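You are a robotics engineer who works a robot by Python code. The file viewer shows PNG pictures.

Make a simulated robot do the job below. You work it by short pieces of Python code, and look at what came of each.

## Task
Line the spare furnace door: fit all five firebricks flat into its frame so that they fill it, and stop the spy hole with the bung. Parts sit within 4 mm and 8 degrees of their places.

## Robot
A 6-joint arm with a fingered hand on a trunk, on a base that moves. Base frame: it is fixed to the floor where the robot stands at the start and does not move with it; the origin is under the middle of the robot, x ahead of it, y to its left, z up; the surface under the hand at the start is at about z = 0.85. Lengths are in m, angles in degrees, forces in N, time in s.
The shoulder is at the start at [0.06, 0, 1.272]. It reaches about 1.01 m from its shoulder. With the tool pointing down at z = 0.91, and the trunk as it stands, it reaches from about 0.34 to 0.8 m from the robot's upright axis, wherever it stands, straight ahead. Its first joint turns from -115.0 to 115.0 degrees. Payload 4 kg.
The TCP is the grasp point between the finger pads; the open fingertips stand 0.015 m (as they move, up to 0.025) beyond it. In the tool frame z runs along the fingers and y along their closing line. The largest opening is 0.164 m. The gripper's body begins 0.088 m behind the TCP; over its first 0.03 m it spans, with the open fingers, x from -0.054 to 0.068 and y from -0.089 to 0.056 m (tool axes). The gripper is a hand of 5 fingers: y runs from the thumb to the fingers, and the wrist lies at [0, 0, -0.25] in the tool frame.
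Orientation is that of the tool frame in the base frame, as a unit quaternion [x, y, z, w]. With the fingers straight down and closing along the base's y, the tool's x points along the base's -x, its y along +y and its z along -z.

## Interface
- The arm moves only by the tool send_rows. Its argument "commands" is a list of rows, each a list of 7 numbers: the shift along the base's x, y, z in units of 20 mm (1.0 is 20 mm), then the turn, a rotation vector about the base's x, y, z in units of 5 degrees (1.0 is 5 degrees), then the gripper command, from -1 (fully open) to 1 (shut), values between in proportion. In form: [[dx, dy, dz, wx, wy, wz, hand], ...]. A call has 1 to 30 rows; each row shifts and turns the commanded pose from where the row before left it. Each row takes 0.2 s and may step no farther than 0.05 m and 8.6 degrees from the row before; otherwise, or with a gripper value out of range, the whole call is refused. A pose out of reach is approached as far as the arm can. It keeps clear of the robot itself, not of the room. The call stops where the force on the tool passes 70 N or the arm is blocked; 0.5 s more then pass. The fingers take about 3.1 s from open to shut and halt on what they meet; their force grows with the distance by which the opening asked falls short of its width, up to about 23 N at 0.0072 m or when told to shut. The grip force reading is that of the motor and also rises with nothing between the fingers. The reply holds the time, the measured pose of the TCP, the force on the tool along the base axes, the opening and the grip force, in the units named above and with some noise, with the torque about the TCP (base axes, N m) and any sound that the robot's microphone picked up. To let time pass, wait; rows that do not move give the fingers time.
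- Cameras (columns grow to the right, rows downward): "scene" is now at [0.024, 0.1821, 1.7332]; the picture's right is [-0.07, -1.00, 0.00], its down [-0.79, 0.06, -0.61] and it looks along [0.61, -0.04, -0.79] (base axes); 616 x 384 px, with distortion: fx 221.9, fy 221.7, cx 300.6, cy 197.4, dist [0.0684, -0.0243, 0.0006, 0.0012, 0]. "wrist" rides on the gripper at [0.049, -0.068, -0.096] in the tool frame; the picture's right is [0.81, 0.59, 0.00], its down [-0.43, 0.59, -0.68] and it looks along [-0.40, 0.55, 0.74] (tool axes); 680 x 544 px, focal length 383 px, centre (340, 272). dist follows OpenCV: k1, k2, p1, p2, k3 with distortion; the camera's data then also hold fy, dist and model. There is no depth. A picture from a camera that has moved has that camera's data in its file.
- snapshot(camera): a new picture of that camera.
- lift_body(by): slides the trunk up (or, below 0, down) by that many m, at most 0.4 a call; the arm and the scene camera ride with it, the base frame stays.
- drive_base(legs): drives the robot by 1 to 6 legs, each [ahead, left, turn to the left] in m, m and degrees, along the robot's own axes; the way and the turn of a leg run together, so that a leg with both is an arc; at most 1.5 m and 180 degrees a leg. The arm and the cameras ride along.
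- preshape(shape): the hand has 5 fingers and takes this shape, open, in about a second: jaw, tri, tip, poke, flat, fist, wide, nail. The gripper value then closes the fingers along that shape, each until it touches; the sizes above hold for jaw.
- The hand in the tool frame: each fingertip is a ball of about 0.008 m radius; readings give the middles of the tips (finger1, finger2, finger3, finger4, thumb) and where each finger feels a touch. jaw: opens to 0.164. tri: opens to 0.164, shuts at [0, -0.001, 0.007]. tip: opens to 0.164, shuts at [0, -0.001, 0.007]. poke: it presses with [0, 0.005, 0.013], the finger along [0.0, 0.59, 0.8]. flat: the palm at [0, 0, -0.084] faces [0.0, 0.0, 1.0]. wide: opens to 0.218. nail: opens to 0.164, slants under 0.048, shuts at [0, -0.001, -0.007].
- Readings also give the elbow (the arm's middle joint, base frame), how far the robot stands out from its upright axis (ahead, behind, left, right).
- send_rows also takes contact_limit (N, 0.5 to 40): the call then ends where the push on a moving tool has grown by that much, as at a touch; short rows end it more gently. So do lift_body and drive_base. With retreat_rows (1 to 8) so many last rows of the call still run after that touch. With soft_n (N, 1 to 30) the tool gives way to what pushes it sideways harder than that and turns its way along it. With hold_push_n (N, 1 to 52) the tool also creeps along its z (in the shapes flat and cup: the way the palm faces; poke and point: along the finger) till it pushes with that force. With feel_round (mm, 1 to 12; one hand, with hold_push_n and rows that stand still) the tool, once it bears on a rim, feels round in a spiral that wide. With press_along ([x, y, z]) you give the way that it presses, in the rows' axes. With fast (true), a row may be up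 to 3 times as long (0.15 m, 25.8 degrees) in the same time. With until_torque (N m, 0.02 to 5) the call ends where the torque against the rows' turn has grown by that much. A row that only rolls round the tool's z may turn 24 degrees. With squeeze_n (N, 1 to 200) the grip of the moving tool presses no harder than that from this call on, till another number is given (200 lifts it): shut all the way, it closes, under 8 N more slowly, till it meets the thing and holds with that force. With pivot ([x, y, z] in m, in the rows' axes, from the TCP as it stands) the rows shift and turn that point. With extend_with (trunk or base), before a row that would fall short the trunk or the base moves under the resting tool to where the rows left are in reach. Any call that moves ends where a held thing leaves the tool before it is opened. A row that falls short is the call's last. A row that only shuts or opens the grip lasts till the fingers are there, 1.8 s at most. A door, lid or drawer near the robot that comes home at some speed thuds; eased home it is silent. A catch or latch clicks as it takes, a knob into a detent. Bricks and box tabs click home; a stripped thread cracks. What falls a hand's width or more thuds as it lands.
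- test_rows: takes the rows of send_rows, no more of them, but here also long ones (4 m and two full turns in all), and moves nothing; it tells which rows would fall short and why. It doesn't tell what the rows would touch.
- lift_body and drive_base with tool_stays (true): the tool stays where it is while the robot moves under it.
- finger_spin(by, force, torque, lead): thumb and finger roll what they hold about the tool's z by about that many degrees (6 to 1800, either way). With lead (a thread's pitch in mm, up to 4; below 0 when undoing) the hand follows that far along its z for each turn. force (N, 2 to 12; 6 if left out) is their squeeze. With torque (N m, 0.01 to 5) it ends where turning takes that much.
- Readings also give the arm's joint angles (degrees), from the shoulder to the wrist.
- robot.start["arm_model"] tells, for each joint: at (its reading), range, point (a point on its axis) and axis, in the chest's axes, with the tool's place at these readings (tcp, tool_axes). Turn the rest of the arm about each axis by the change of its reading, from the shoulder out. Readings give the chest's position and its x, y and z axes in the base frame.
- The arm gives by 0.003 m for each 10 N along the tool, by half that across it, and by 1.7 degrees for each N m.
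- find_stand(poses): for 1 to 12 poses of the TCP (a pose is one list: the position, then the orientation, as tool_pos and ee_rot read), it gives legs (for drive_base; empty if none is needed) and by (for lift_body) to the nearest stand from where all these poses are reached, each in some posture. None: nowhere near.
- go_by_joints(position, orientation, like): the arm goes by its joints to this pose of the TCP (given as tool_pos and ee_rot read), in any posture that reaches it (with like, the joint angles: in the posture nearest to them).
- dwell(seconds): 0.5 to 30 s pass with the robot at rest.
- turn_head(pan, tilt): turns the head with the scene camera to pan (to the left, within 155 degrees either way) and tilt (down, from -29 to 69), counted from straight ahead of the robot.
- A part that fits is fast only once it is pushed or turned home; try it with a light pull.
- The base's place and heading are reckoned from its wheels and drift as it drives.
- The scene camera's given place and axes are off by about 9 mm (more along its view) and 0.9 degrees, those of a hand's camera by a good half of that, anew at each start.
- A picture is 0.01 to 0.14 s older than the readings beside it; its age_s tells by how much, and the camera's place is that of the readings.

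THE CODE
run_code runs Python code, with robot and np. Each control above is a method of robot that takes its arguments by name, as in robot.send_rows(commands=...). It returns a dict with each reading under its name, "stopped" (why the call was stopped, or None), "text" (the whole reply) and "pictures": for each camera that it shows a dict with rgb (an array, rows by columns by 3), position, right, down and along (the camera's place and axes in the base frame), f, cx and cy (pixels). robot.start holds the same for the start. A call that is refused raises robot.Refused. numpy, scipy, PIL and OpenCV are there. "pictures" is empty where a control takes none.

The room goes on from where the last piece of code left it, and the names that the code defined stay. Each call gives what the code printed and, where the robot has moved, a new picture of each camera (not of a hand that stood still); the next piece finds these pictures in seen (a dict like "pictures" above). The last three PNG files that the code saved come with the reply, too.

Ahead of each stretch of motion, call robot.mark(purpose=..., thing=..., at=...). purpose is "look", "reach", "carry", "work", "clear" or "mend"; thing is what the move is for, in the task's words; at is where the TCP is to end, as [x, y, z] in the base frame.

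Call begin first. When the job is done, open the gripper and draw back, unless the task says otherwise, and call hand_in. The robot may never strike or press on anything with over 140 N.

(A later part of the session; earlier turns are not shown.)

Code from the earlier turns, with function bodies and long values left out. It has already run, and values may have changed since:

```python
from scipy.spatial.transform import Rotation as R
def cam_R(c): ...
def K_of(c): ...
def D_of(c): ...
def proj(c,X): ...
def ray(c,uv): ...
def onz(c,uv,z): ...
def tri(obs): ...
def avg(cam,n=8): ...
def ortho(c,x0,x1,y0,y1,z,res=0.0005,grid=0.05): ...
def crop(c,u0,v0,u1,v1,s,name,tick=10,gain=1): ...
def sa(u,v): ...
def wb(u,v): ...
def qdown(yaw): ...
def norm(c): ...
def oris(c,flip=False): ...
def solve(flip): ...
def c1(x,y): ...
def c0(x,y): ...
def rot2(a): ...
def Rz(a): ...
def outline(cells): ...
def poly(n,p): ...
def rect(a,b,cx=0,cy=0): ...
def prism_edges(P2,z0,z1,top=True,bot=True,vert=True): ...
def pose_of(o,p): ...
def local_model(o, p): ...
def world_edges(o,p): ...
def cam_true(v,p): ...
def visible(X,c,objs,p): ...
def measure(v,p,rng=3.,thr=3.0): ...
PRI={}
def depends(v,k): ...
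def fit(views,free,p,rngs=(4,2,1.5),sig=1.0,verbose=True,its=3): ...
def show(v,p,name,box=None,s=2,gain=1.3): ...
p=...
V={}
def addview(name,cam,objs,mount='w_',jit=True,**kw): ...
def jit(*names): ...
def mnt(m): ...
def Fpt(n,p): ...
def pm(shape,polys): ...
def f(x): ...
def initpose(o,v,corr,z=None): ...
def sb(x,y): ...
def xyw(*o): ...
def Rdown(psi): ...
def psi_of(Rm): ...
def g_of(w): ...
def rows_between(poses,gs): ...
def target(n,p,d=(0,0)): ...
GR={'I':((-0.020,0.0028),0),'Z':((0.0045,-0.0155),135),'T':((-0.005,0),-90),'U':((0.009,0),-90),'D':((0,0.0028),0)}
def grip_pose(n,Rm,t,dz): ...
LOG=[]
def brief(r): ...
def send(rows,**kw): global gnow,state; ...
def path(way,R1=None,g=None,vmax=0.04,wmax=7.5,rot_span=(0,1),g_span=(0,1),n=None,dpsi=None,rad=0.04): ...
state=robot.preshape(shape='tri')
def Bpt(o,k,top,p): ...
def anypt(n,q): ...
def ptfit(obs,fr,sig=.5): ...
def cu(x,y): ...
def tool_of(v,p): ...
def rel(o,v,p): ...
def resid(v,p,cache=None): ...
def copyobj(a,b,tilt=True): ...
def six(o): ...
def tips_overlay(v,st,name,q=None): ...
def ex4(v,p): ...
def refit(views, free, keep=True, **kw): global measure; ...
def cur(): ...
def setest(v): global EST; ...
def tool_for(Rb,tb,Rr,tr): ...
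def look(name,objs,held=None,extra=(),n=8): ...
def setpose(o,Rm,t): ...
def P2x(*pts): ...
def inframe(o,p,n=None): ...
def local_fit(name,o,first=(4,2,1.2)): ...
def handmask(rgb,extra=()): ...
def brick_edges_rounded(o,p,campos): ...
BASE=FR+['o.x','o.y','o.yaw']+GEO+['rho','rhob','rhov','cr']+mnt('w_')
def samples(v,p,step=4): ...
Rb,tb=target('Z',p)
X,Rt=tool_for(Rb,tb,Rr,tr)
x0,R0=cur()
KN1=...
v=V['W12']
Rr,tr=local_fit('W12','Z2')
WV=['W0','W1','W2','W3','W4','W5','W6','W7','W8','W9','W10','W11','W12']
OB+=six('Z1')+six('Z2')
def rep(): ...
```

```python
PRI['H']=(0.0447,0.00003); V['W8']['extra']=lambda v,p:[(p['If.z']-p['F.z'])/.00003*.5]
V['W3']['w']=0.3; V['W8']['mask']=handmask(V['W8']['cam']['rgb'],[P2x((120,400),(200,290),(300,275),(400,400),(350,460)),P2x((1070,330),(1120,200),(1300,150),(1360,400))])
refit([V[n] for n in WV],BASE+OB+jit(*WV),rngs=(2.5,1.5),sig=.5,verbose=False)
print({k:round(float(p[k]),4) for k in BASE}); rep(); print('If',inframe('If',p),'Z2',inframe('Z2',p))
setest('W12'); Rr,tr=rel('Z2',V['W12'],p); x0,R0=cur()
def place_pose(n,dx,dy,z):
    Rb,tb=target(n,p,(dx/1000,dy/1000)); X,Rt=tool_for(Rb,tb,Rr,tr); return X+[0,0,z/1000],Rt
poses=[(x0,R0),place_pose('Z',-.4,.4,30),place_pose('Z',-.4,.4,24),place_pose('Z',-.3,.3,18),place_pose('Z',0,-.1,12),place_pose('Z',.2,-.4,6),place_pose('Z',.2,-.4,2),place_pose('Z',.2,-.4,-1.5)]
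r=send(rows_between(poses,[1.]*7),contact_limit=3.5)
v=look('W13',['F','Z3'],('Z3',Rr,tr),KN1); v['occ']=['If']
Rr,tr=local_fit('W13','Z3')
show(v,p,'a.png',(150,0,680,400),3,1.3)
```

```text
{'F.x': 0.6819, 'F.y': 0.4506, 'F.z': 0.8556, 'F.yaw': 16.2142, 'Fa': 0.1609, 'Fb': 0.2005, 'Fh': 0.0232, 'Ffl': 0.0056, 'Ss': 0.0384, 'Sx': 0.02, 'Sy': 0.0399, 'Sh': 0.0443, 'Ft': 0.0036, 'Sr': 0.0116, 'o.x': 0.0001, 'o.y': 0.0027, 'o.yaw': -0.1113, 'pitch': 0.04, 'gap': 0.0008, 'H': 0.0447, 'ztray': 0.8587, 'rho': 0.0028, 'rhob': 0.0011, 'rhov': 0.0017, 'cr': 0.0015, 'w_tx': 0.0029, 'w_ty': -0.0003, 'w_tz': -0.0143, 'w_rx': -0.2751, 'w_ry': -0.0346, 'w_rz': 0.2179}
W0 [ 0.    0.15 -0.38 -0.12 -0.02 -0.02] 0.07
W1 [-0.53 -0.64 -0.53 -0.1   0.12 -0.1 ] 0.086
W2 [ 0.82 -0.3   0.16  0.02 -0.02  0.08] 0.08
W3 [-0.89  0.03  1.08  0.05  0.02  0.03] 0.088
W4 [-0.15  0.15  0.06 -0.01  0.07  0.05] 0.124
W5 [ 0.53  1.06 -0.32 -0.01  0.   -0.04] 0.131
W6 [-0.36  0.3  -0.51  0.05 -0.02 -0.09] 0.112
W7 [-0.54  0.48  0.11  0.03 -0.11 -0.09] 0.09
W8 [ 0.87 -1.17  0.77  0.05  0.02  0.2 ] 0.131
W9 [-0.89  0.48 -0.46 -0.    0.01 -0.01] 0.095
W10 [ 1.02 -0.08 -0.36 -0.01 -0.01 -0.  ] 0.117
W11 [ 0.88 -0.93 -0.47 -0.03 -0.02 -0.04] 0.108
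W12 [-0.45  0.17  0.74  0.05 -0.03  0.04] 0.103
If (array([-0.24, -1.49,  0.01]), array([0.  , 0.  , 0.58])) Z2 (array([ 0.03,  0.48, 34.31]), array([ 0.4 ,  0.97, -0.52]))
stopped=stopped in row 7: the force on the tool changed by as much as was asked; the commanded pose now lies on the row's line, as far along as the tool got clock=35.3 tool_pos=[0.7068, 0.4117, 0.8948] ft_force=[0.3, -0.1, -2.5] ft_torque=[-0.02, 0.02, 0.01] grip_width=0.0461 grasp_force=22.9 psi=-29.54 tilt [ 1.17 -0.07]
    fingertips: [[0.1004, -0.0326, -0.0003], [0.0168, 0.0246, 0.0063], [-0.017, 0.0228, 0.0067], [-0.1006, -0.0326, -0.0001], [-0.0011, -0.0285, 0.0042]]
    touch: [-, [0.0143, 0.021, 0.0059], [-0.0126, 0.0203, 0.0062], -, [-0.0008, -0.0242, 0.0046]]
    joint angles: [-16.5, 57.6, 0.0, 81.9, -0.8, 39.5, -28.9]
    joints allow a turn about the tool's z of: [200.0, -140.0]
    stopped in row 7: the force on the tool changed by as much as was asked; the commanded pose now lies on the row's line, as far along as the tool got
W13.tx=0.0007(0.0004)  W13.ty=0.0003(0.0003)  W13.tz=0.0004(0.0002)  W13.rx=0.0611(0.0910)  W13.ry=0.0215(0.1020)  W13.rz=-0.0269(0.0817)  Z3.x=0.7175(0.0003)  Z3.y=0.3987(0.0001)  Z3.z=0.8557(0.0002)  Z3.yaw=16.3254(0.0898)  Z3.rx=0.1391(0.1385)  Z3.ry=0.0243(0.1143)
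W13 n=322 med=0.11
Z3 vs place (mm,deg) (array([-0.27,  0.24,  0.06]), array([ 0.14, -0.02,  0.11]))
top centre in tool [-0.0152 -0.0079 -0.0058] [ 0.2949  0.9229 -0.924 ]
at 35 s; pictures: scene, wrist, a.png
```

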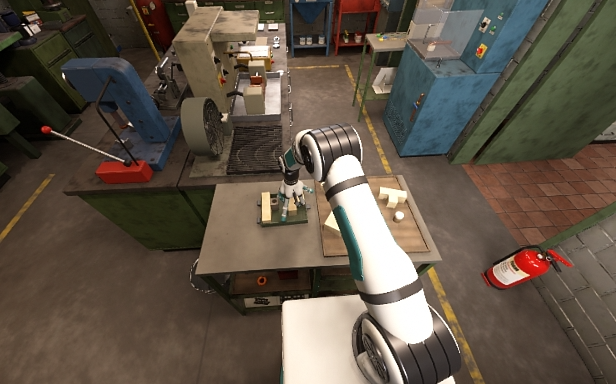

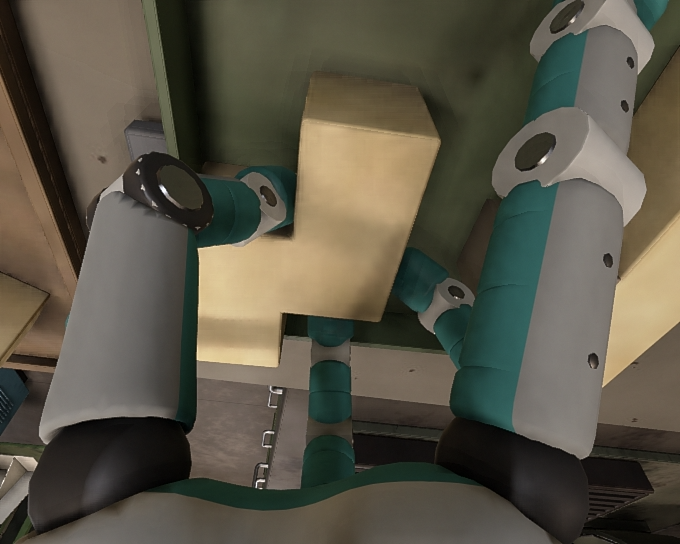

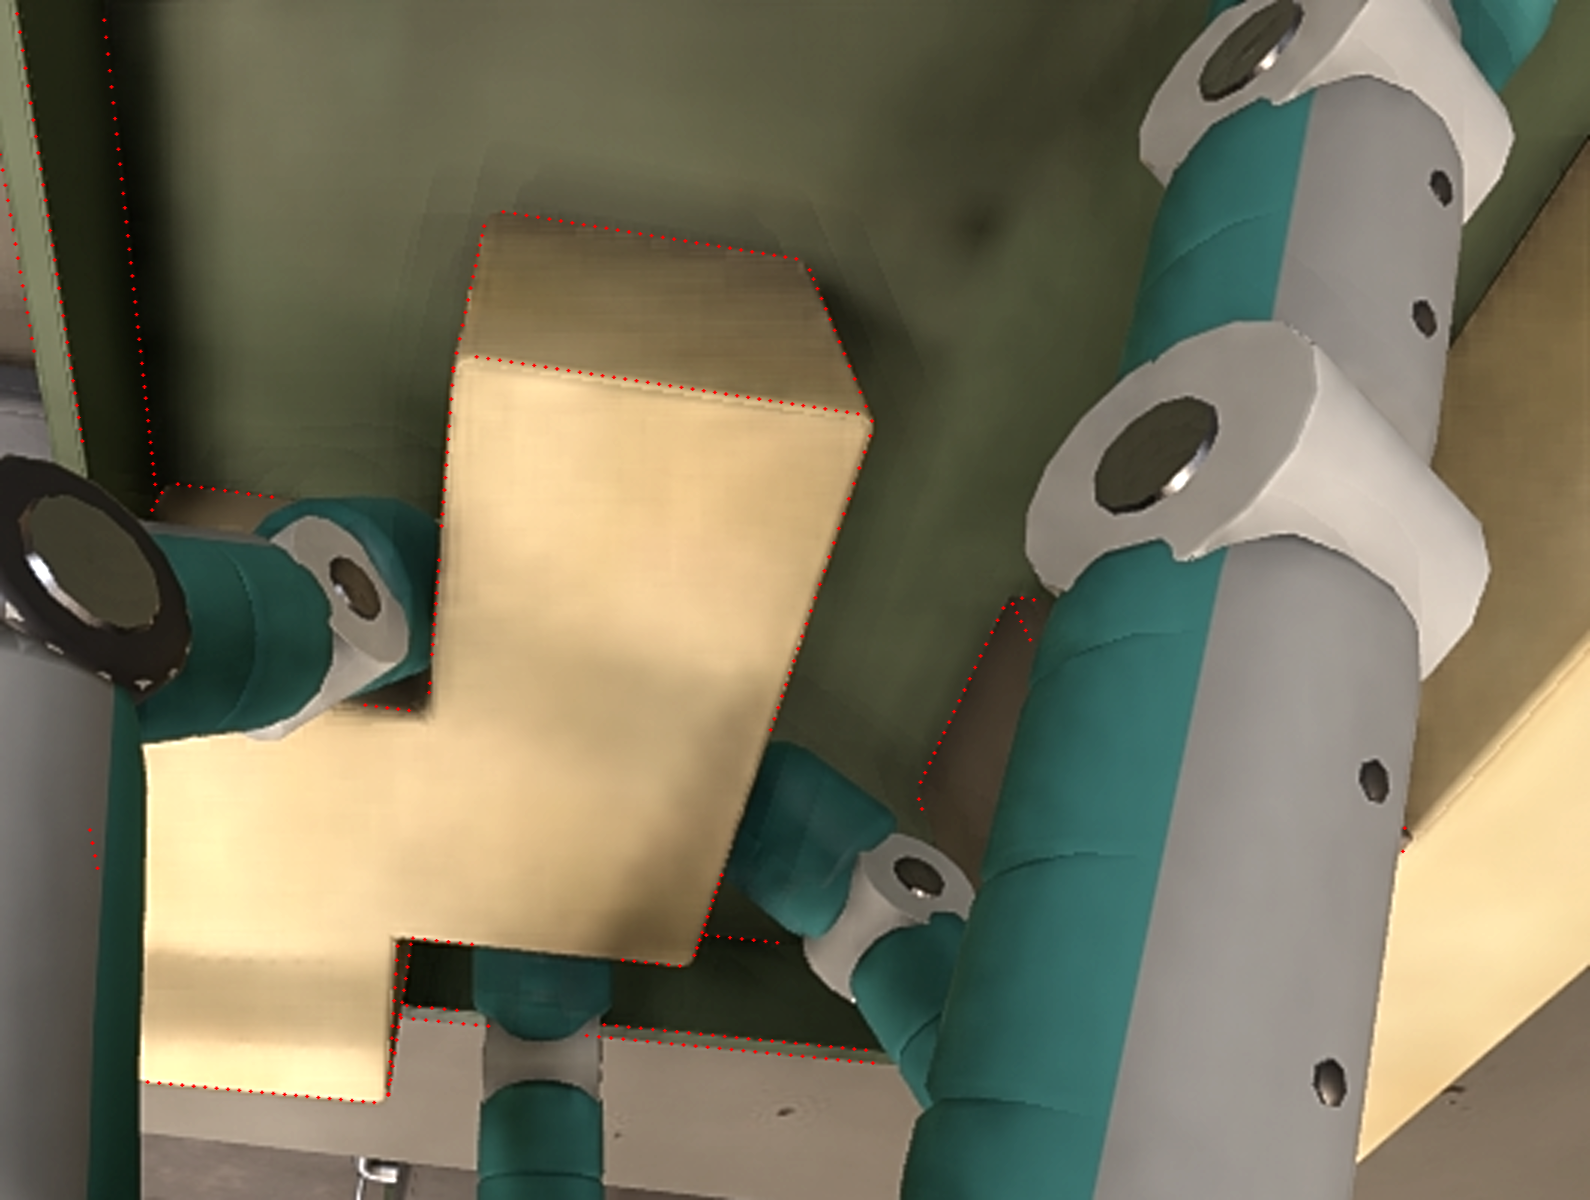

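```python
Rf=pose_of('F',p)[0]; d=Rf@[0.0003,-0.0009,0]
r=send([[d[0]/.02,d[1]/.02,0,0,0,0,1.0]])
x0,R0=cur(); robot.mark(purpose="clear", thing="Z-shaped firebrick", at=[float(v) for v in x0+[0,0,.08]])
r=send([[0,0,0,0,0,0,g_of(0.064)]])
copyobj('Z3','Zf',False); p['Zf.z']=p['F.z']
v=look('W14',['F','Zf']); v['occ']=['If']
fit([v],jit('W14')+xyw('Zf'),p,rngs=(5,2.5,1.5),sig=.5,verbose=2); setest('W14'); print(inframe('Zf',p))
show(v,p,'a.png',(150,0,680,400),3,1.3)
```

```text
stopped=None clock=35.7 tool_pos=[0.7075, 0.4121, 0.8938] ft_force=[0.3, 1.4, -0.5] ft_torque=[-0.01, 0.03, 0.0] grip_width=0.0459 grasp_force=23.4 psi=-29.54 tilt [ 1.17 -0.07]
    fingertips: [[0.1004, -0.0326, -0.0003], [0.0175, 0.025, 0.0062], [-0.017, 0.0228, 0.0067], [-0.1006, -0.0326, -0.0001], [-0.0011, -0.0285, 0.0042]]
    touch: [-, [0.0144, 0.0209, 0.0056], [-0.0123, 0.0197, 0.0063], -, [-0.0006, -0.0241, 0.0049]]
    joint angles: [-16.4, 57.6, 0.0, 82.0, -0.8, 39.4, -29.0]
    joints allow a turn about the tool's z of: [200.0, -140.0]
stopped=None clock=37.3 tool_pos=[0.7082, 0.4111, 0.8928] ft_force=[-0.1, -0.3, -0.7] ft_torque=[0.01, -0.01, -0.02] grip_width=0.0643 grasp_force=0.1 psi=-29.54 tilt [ 1.17 -0.07]
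    mean force: [-0.26, 0.37, 0.21]
    fingertips: [[0.1114, -0.0361, -0.0094], [0.0227, 0.0314, 0.006], [-0.0236, 0.0322, 0.0072], [-0.1118, -0.0362, -0.0087], [0.0003, -0.0403, 0.0061]]
    joint angles: [-16.4, 57.8, 0.0, 81.8, -0.8, 39.4, -28.9]
    joints allow a turn about the tool's z of: [200.0, -140.0]
W14.tx=0.0001(0.0001)  W14.ty=0.0006(0.0002)  W14.tz=-0.0008(0.0001)  W14.rx=-0.0035(0.0475)  W14.ry=-0.0059(0.0357)  W14.rz=-0.0287(0.0540)  Zf.x=0.7180(0.0001)  Zf.y=0.3978(0.0001)  Zf.yaw=16.2486(0.0613)
W14 n=414 med=0.11
(array([-0.05, -0.78,  0.  ]), array([0.  , 0.  , 0.03]))
at 37 s; pictures: scene, wrist, a.png
```

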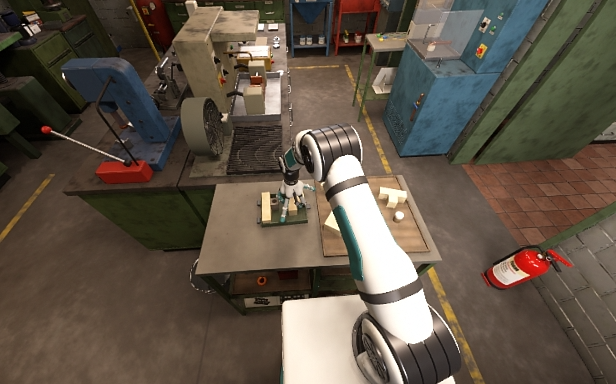

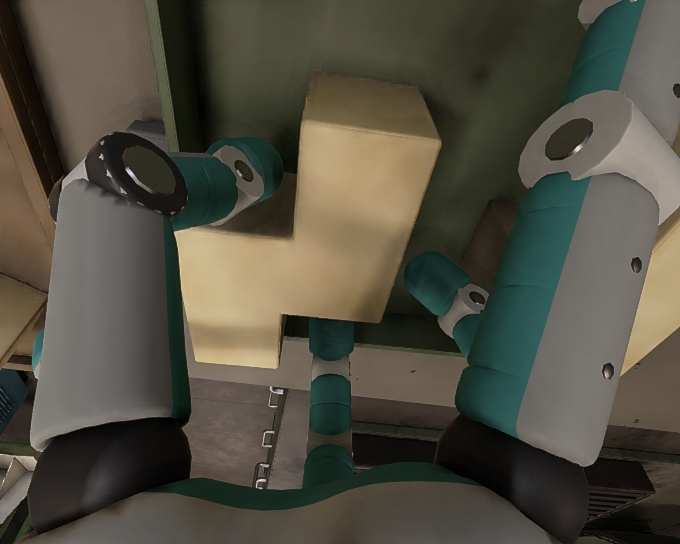

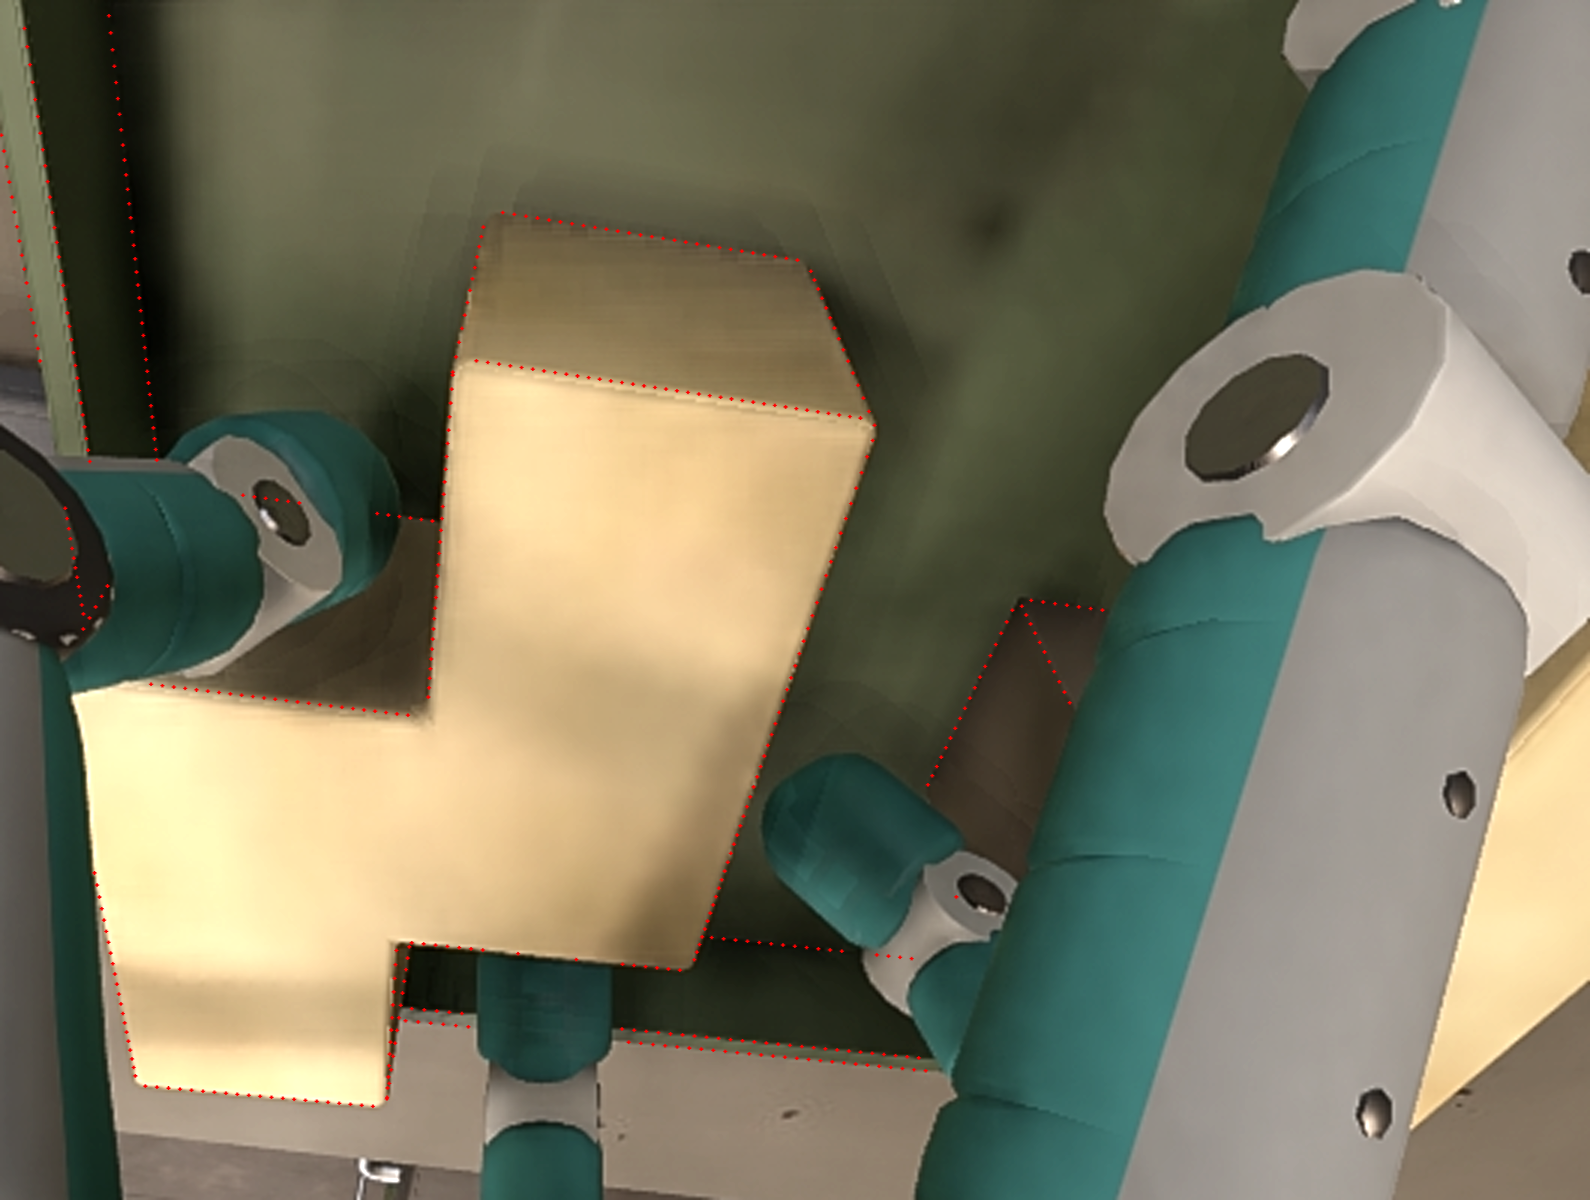

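```python
def touch_extra(o,items):
    def f(v,p):
        Rr,tr=rel(o,v,p); out=[]
        for x,ax,val in items:
            l=Rr.T@(np.array(x)-tr); out.append((l[ax]-val(p))/(.001 if ax==2 else .0008)*.5)
        return out
    return f
hw=lambda p:p['pitch']/2-p['gap']; Ht=lambda p:p['H']-0.0005
def Iitems(t): return [(t[1],1,hw),(t[2],1,hw),(t[4],1,lambda p:-hw(p)),(t[3],2,Ht)]
TL=[l['touch'] for l in LOG if l.get('touch')]
for n,o,t in zip(('W4','W5','W6','W7'),('I4','I5','I6','I7'),TL[:4]): V[n]['extra']=touch_extra(o,Iitems(t))
def Zitems(t): return [(t[1],1,lambda p:p['pitch']-p['gap']),(t[2],0,hw)]
for n,o,t in zip(('W11','W12','W13'),('Z1','Z2','Z3'),TL[4:7]): V[n]['extra']=touch_extra(o,Zitems(t))
V['W14']['extra']=lambda v,p:[(p['Zf.z']-p['F.z'])/.00003*.5]
WV+=['W13','W14']; OB+=six('Z3')+xyw('Zf')+['Zf.z']
refit([V[n] for n in WV],BASE+OB+jit(*WV),rngs=(1.5,),sig=.5,verbose=False)
print({k:round(float(p[k]),4) for k in BASE}); print('If',inframe('If',p),'Zf',inframe('Zf',p))
for n in ('W4','W5','W6','W7','W11','W12','W13'): print(n,np.round(V[n]['extra'](V[n],p),2))
setest('W14')
X,ps=grip_pose('T',*pose_of('T',p),-0.002); x0,R0=cur(); print(X,ps)
robot.mark(purpose="reach", thing="T-shaped firebrick", at=[float(v) for v in X])
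r=send(path([x0+[0,0,0.088],X+[0,0,0.085]],Rdown(ps),g=g_of(0.11),rot_span=(.13,.92),g_span=(.3,.8),rad=0.05))
v=look('W15',['T']); show(v,p,'a.png',s=2,gain=1)
```

```text
{'F.x': 0.6812, 'F.y': 0.4504, 'F.z': 0.8563, 'F.yaw': 16.2321, 'Fa': 0.161, 'Fb': 0.2006, 'Fh': 0.0232, 'Ffl': 0.0056, 'Ss': 0.0384, 'Sx': 0.02, 'Sy': 0.0399, 'Sh': 0.0444, 'Ft': 0.0036, 'Sr': 0.0116, 'o.x': 0.0001, 'o.y': 0.0024, 'o.yaw': -0.1031, 'pitch': 0.04, 'gap': 0.0008, 'H': 0.0447, 'ztray': 0.8593, 'rho': 0.0027, 'rhob': 0.0011, 'rhov': 0.0017, 'cr': 0.0015, 'w_tx': 0.0033, 'w_ty': -0.0002, 'w_tz': -0.0151, 'w_rx': -0.2735, 'w_ry': -0.0461, 'w_rz': 0.2224}
If (array([-0.23, -1.5 ,  0.02]), array([0.  , 0.  , 0.57])) Zf (array([-0.05, -0.79, -0.  ]), array([0.  , 0.  , 0.03]))
W4 [-0.07 -0.74  0.06  0.01]
W5 [ 0.02 -0.01 -0.31 -0.02]
W6 [ 0.08 -0.24 -0.44  0.34]
W7 [-0.11  0.45 -0.29 -0.3 ]
W11 [0.35 0.15]
W12 [ 0.63 -0.36]
W13 [ 0.98 -0.05]
[ 0.8181 -0.0457  0.902 ] -94.93854167971541
stopped=None clock=41.6 tool_pos=[0.8175, -0.0463, 0.9862] ft_force=[0.2, 0.2, -0.1] ft_torque=[0.0, 0.0, -0.01] grip_width=0.1089 grasp_force=0.1 psi=-94.94 tilt [-0.08  0.08]
    fingertips: [[0.1114, -0.0361, -0.0094], [0.0376, 0.0507, 0.0061], [-0.0365, 0.0513, 0.0073], [-0.1136, -0.037, -0.0109], [-0.0004, -0.0624, 0.0069]]
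    joint angles: [27.0, 53.7, 0.0, 73.0, 0.1, 53.4, -7.8]
    joints allow a turn about the tool's z of: [180.0, -160.0]
at 42 s; pictures: scene, wrist, a.png
```

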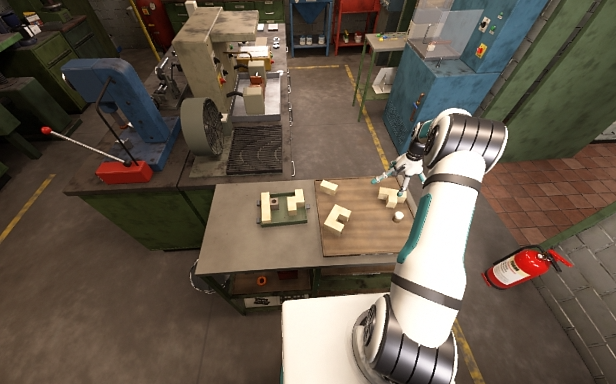

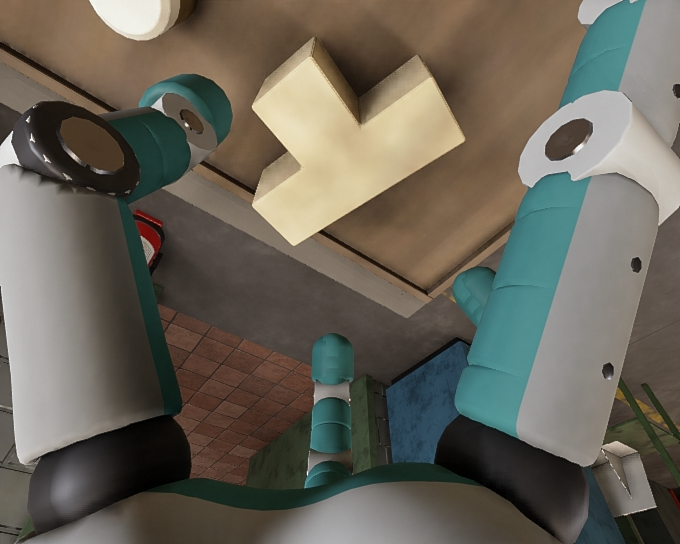

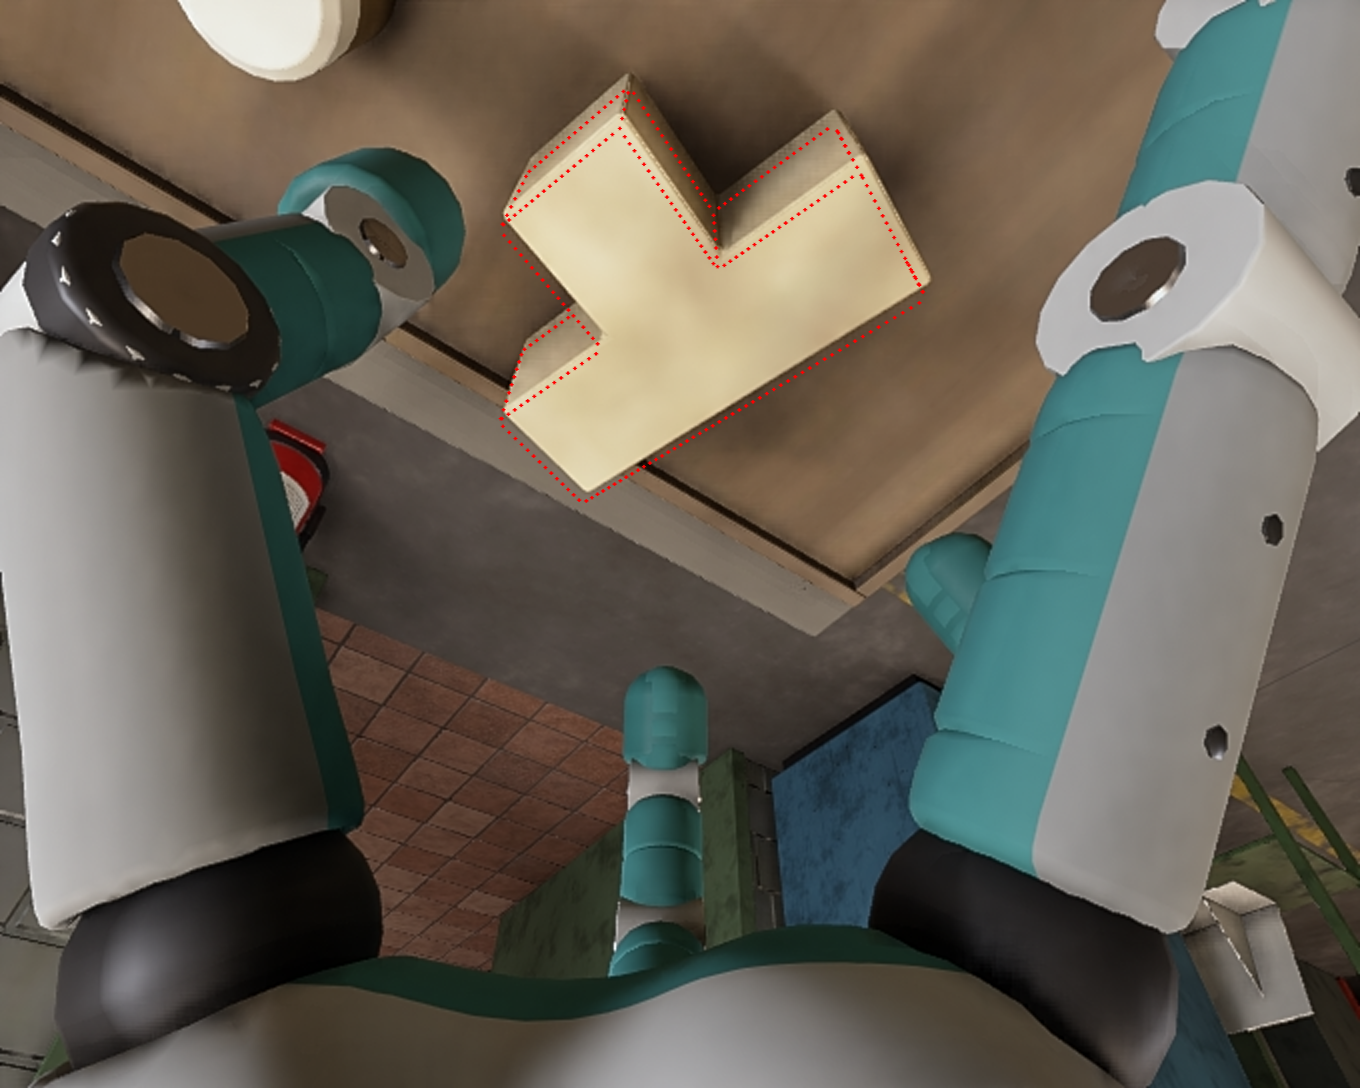

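```python
fit([v],xyw('T'),p,rngs=(9,5,2.5,1.5),sig=.5); setest('W15')
X,ps=grip_pose('T',*pose_of('T',p),-0.002); print(X,ps,cur()[0])
r=send(path([X+[0,0,0.035],X],Rdown(ps),g=g_of(0.104),vmax=0.02,rot_span=(0,.6)))
v=look('W16',['T']); fit([v],jit('W16'),p,rngs=(6,3,1.5),sig=.5,verbose=2); setest('W16')
Rr,tr=rel('T',v,p); print('TCP in brick',Rr.T@(-tr)-[0,0,p['H']],R.from_matrix(Rr@Rdown(GR['T'][1])).as_rotvec(degrees=True)); show(v,p,'a.png',s=2,gain=1)
```

```text
T.x=0.8206(0.0000)  T.y=-0.0425(0.0000)  T.yaw=-4.3440(0.0436)
W15 n=274 med=0.21
[ 0.8156 -0.0422  0.902 ] -94.34403624268961 [ 0.8188 -0.045   0.9869]
stopped=None clock=43.4 tool_pos=[0.813, -0.0431, 0.9024] ft_force=[0.6, 1.2, 0.6] ft_torque=[0.03, -0.01, -0.02] grip_width=0.1048 grasp_force=0.1 psi=-94.46 tilt [ 0.23 -0.25]
    fingertips: [[0.113, -0.0367, -0.011], [0.0359, 0.0487, 0.0064], [-0.035, 0.049, 0.0069], [-0.1109, -0.0359, -0.0085], [-0.0008, -0.0602, 0.0065]]
    joint angles: [26.7, 61.7, 0.0, 72.0, -0.2, 46.0, -7.8]
    joints allow a turn about the tool's z of: [180.0, -160.0]
W16.tx=-0.0004(0.0001)  W16.ty=-0.0012(0.0001)  W16.tz=0.0001(0.0001)  W16.rx=0.0167(0.0425)  W16.ry=-0.0330(0.0455)  W16.rz=-0.0548(0.0317)
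W16 n=351 med=0.14
TCP in brick [-0.0057  0.     -0.0008] [0.2123 0.1327 0.0042]
at 43 s; pictures: scene, wrist, a.png
```

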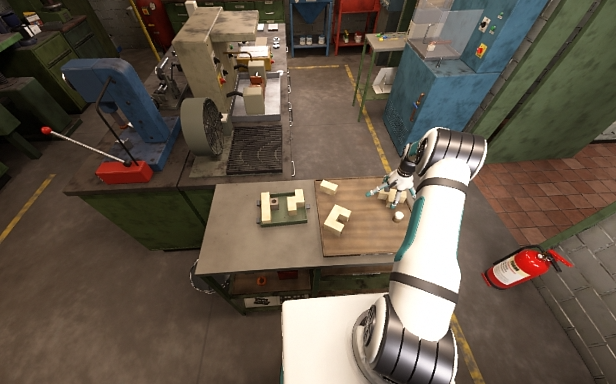

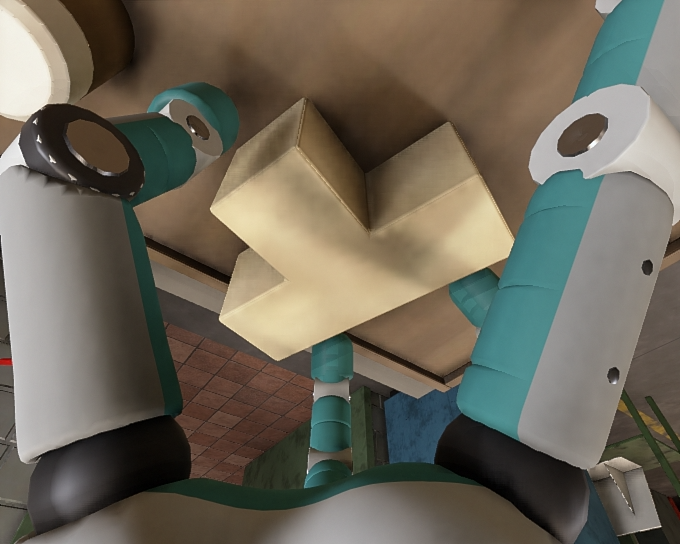

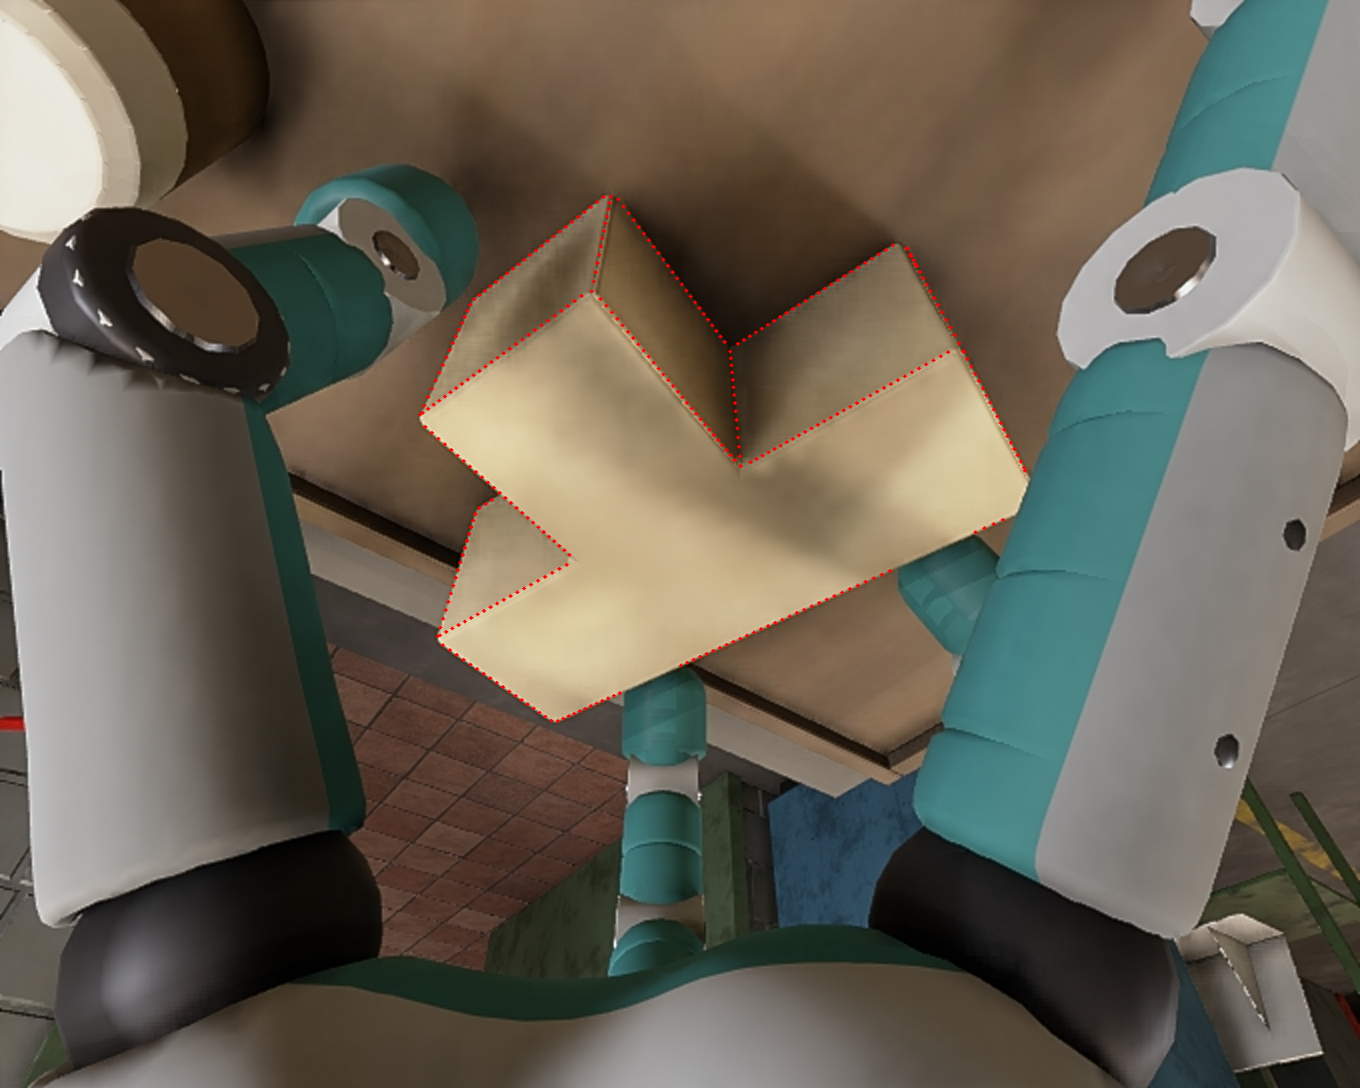

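```python
r=send([[0,0,-0.05,0,0,0,1.0],[0,0,0,0,0,0,1.0]],squeeze_n=14)
copyobj('T','T1'); v=look('W17',['T1']); PRI['T1.rx']=(0,1);PRI['T1.ry']=(0,1)
fit([v],six('T1'),p,rngs=(7,4,2,1.5),sig=.5,verbose=2); setest('W17'); Rr,tr=rel('T1',v,p)
print('TCP in brick',Rr.T@(-tr)-[0,0,p['H']],R.from_matrix(Rr@Rdown(GR['T'][1])).as_rotvec(degrees=True)); show(v,p,'a.png',s=2,gain=1)
for t in state.get('touch',[]):
    if t is not None: print(Rr.T@(np.array(t)-tr))
```

```text
stopped=None clock=44.3 tool_pos=[0.813, -0.0429, 0.9013] ft_force=[0.4, 0.2, 0.3] ft_torque=[0.0, -0.01, -0.01] grip_width=0.087 grasp_force=0.0 psi=-94.46 tilt [ 0.23 -0.25]
    fingertips: [[0.1128, -0.0364, -0.0112], [0.0316, 0.0428, 0.0072], [-0.0309, 0.0428, 0.0068], [-0.11, -0.0365, -0.0082], [0.0005, -0.0508, 0.0067]]
    touch: [-, [0.0306, 0.0351, 0.0069], [-0.0308, 0.0347, 0.0064], -, [0.0003, -0.0429, 0.0064]]
    joint angles: [26.8, 61.8, 0.0, 71.9, -0.2, 45.9, -7.8]
    joints allow a turn about the tool's z of: [180.0, -160.0]
T1.x=0.8209(0.0000)  T1.y=-0.0426(0.0000)  T1.z=0.8591(0.0000)  T1.yaw=-4.2750(0.0366)  T1.rx=-0.0839(0.0527)  T1.ry=-0.0011(0.0602)
W17 n=331 med=0.14
TCP in brick [-0.0055 -0.0003 -0.0018] [0.284  0.1075 0.0175]
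[0.0296 0.0303 0.0361]
[ 0.0292 -0.0311  0.0367]
[-0.0484  0.      0.0363]
at 44 s; pictures: scene, wrist, a.png
```

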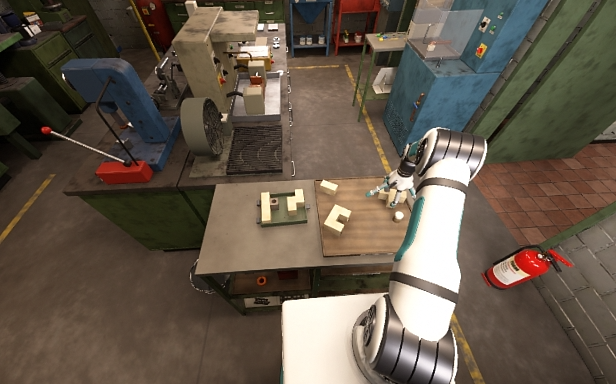

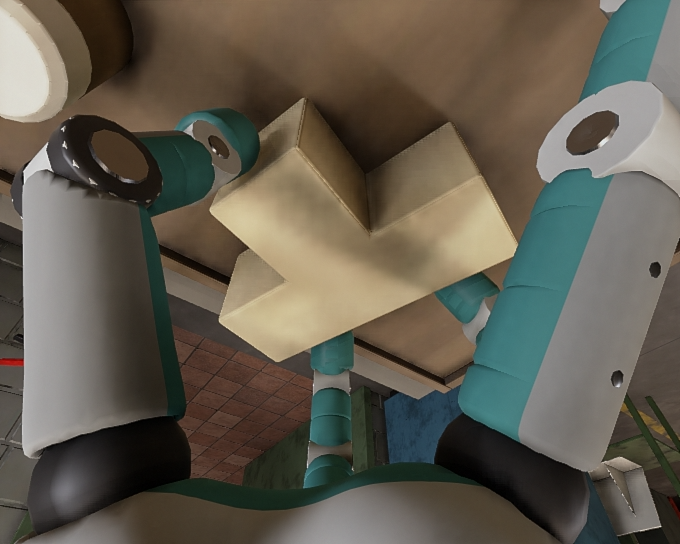

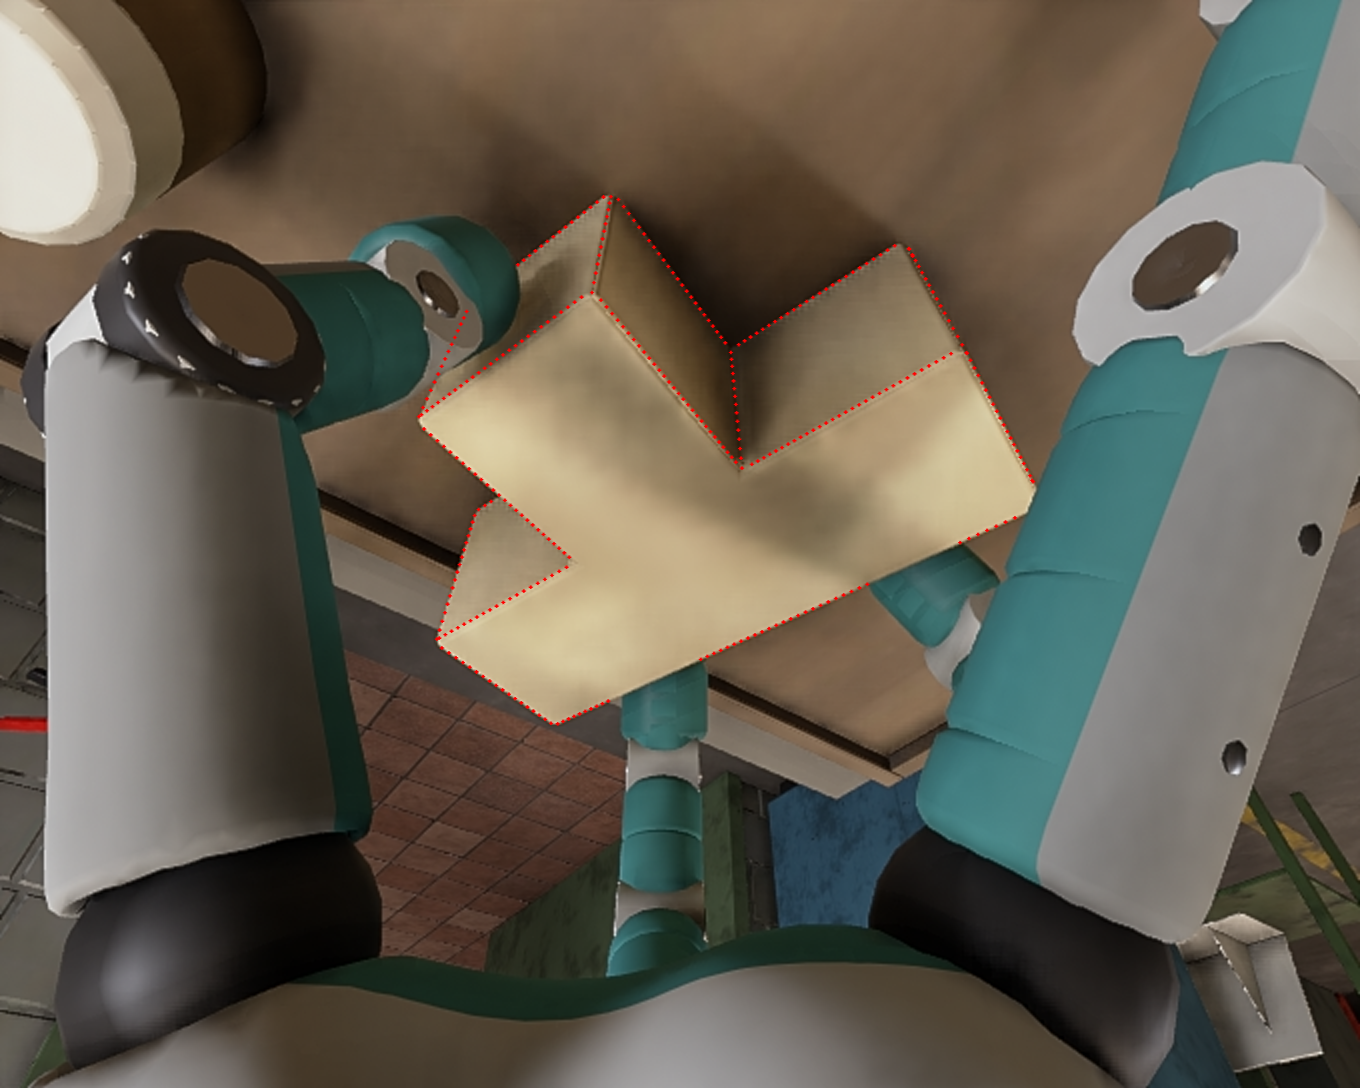

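```python
r=send([[0,0,0,0,0,0,1.0]]*4)
v=look('W18',['T1'])
fit([v],six('T1'),p,rngs=(5,2,1.5),sig=.5,verbose=2); setest('W18'); Rr,tr=rel('T1',v,p)
print('TCP in brick',Rr.T@(-tr)-[0,0,p['H']],R.from_matrix(Rr@Rdown(GR['T'][1])).as_rotvec(degrees=True))
```

```text
stopped=None clock=45.6 tool_pos=[0.8129, -0.043, 0.9009] ft_force=[0.6, -0.5, 0.0] ft_torque=[0.02, 0.06, 0.01] grip_width=0.0828 grasp_force=13.8 psi=-94.46 tilt [ 0.23 -0.25]
    mean force: [0.48, -0.25, 0.03]
    fingertips: [[0.0936, -0.0305, 0.0034], [0.0288, 0.0412, 0.0065], [-0.0284, 0.0407, 0.0057], [-0.0955, -0.0307, 0.003], [-0.0002, -0.0481, 0.006]]
    touch: [-, [0.0286, 0.0352, 0.0056], [-0.0304, 0.0349, 0.0065], -, [-0.0002, -0.0431, 0.0061]]
    joint angles: [26.8, 61.8, 0.0, 71.9, -0.2, 45.9, -7.8]
    joints allow a turn about the tool's z of: [180.0, -160.0]
T1.x=0.8207(0.0000)  T1.y=-0.0425(0.0000)  T1.z=0.8592(0.0001)  T1.yaw=-4.2456(0.0376)  T1.rx=-0.0266(0.0525)  T1.ry=-0.0968(0.0626)
W18 n=319 med=0.13
TCP in brick [-0.0054 -0.0003 -0.0022] [ 0.1179  0.1714 -0.0205]
at 46 s; pictures: scene, wrist
```

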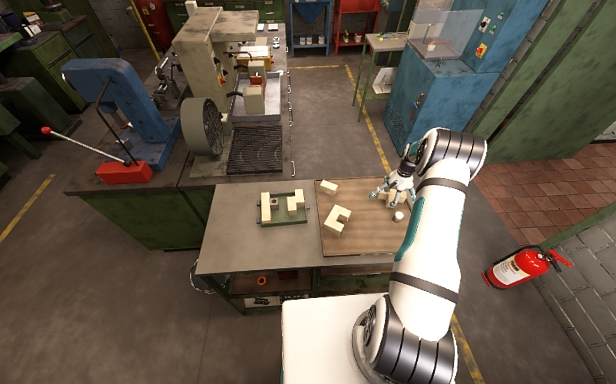

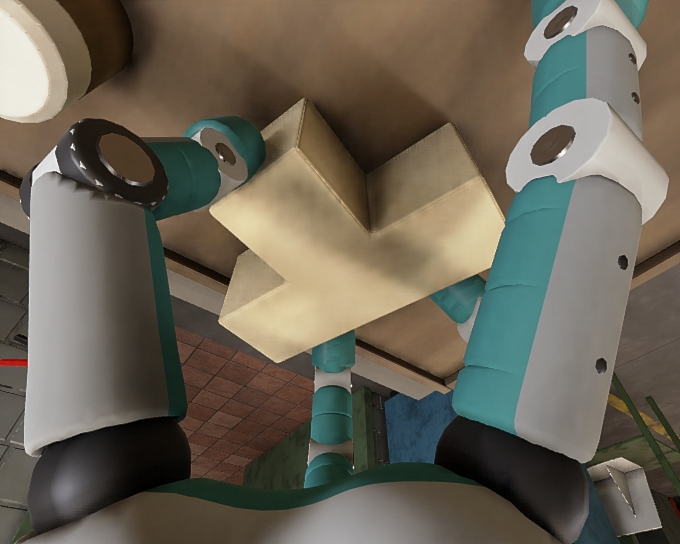

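```python
X,Rt=place_pose('T',0,-0.8,0); print(X,psi_of(Rt)); x0,R0=cur()
robot.mark(purpose="carry", thing="T-shaped firebrick", at=[float(v) for v in X+[0,0,.015]])
r=send(path([x0+[0,0,0.085],[X[0],X[1],x0[2]+0.08],X+[0,0,0.054]],Rt,vmax=0.035,rot_span=(.15,.85),rad=0.03)+[[0,0,0,0,0,0,1.]])
v=look('W19',['F','If','Zf','T2'],('T2',Rr,tr)); show(v,p,'a.png',s=2,gain=1.1)
```

```text
[0.7243 0.4618 0.8987] -73.78820363580456
stopped=None clock=50.7 tool_pos=[0.7227, 0.4609, 0.952] ft_force=[0.2, 0.5, -2.0] ft_torque=[0.0, -0.02, -0.01] grip_width=0.0827 grasp_force=14.0 psi=-73.83 tilt [ 0.09 -0.07]
    fingertips: [[0.09, -0.0292, 0.0047], [0.0285, 0.0397, 0.0067], [-0.0295, 0.041, 0.0061], [-0.0884, -0.0294, 0.0054], [0.0, -0.0493, 0.0072]]
    touch: [-, [0.0283, 0.0337, 0.0062], [-0.0289, 0.0351, 0.0059], -, [0.0005, -0.0441, 0.007]]
    joint angles: [-19.3, 56.8, 0.0, 72.8, -0.1, 50.1, 17.5]
    joints allow a turn about the tool's z of: [150.0, -190.0]
at 51 s; pictures: scene, wrist, a.png
```

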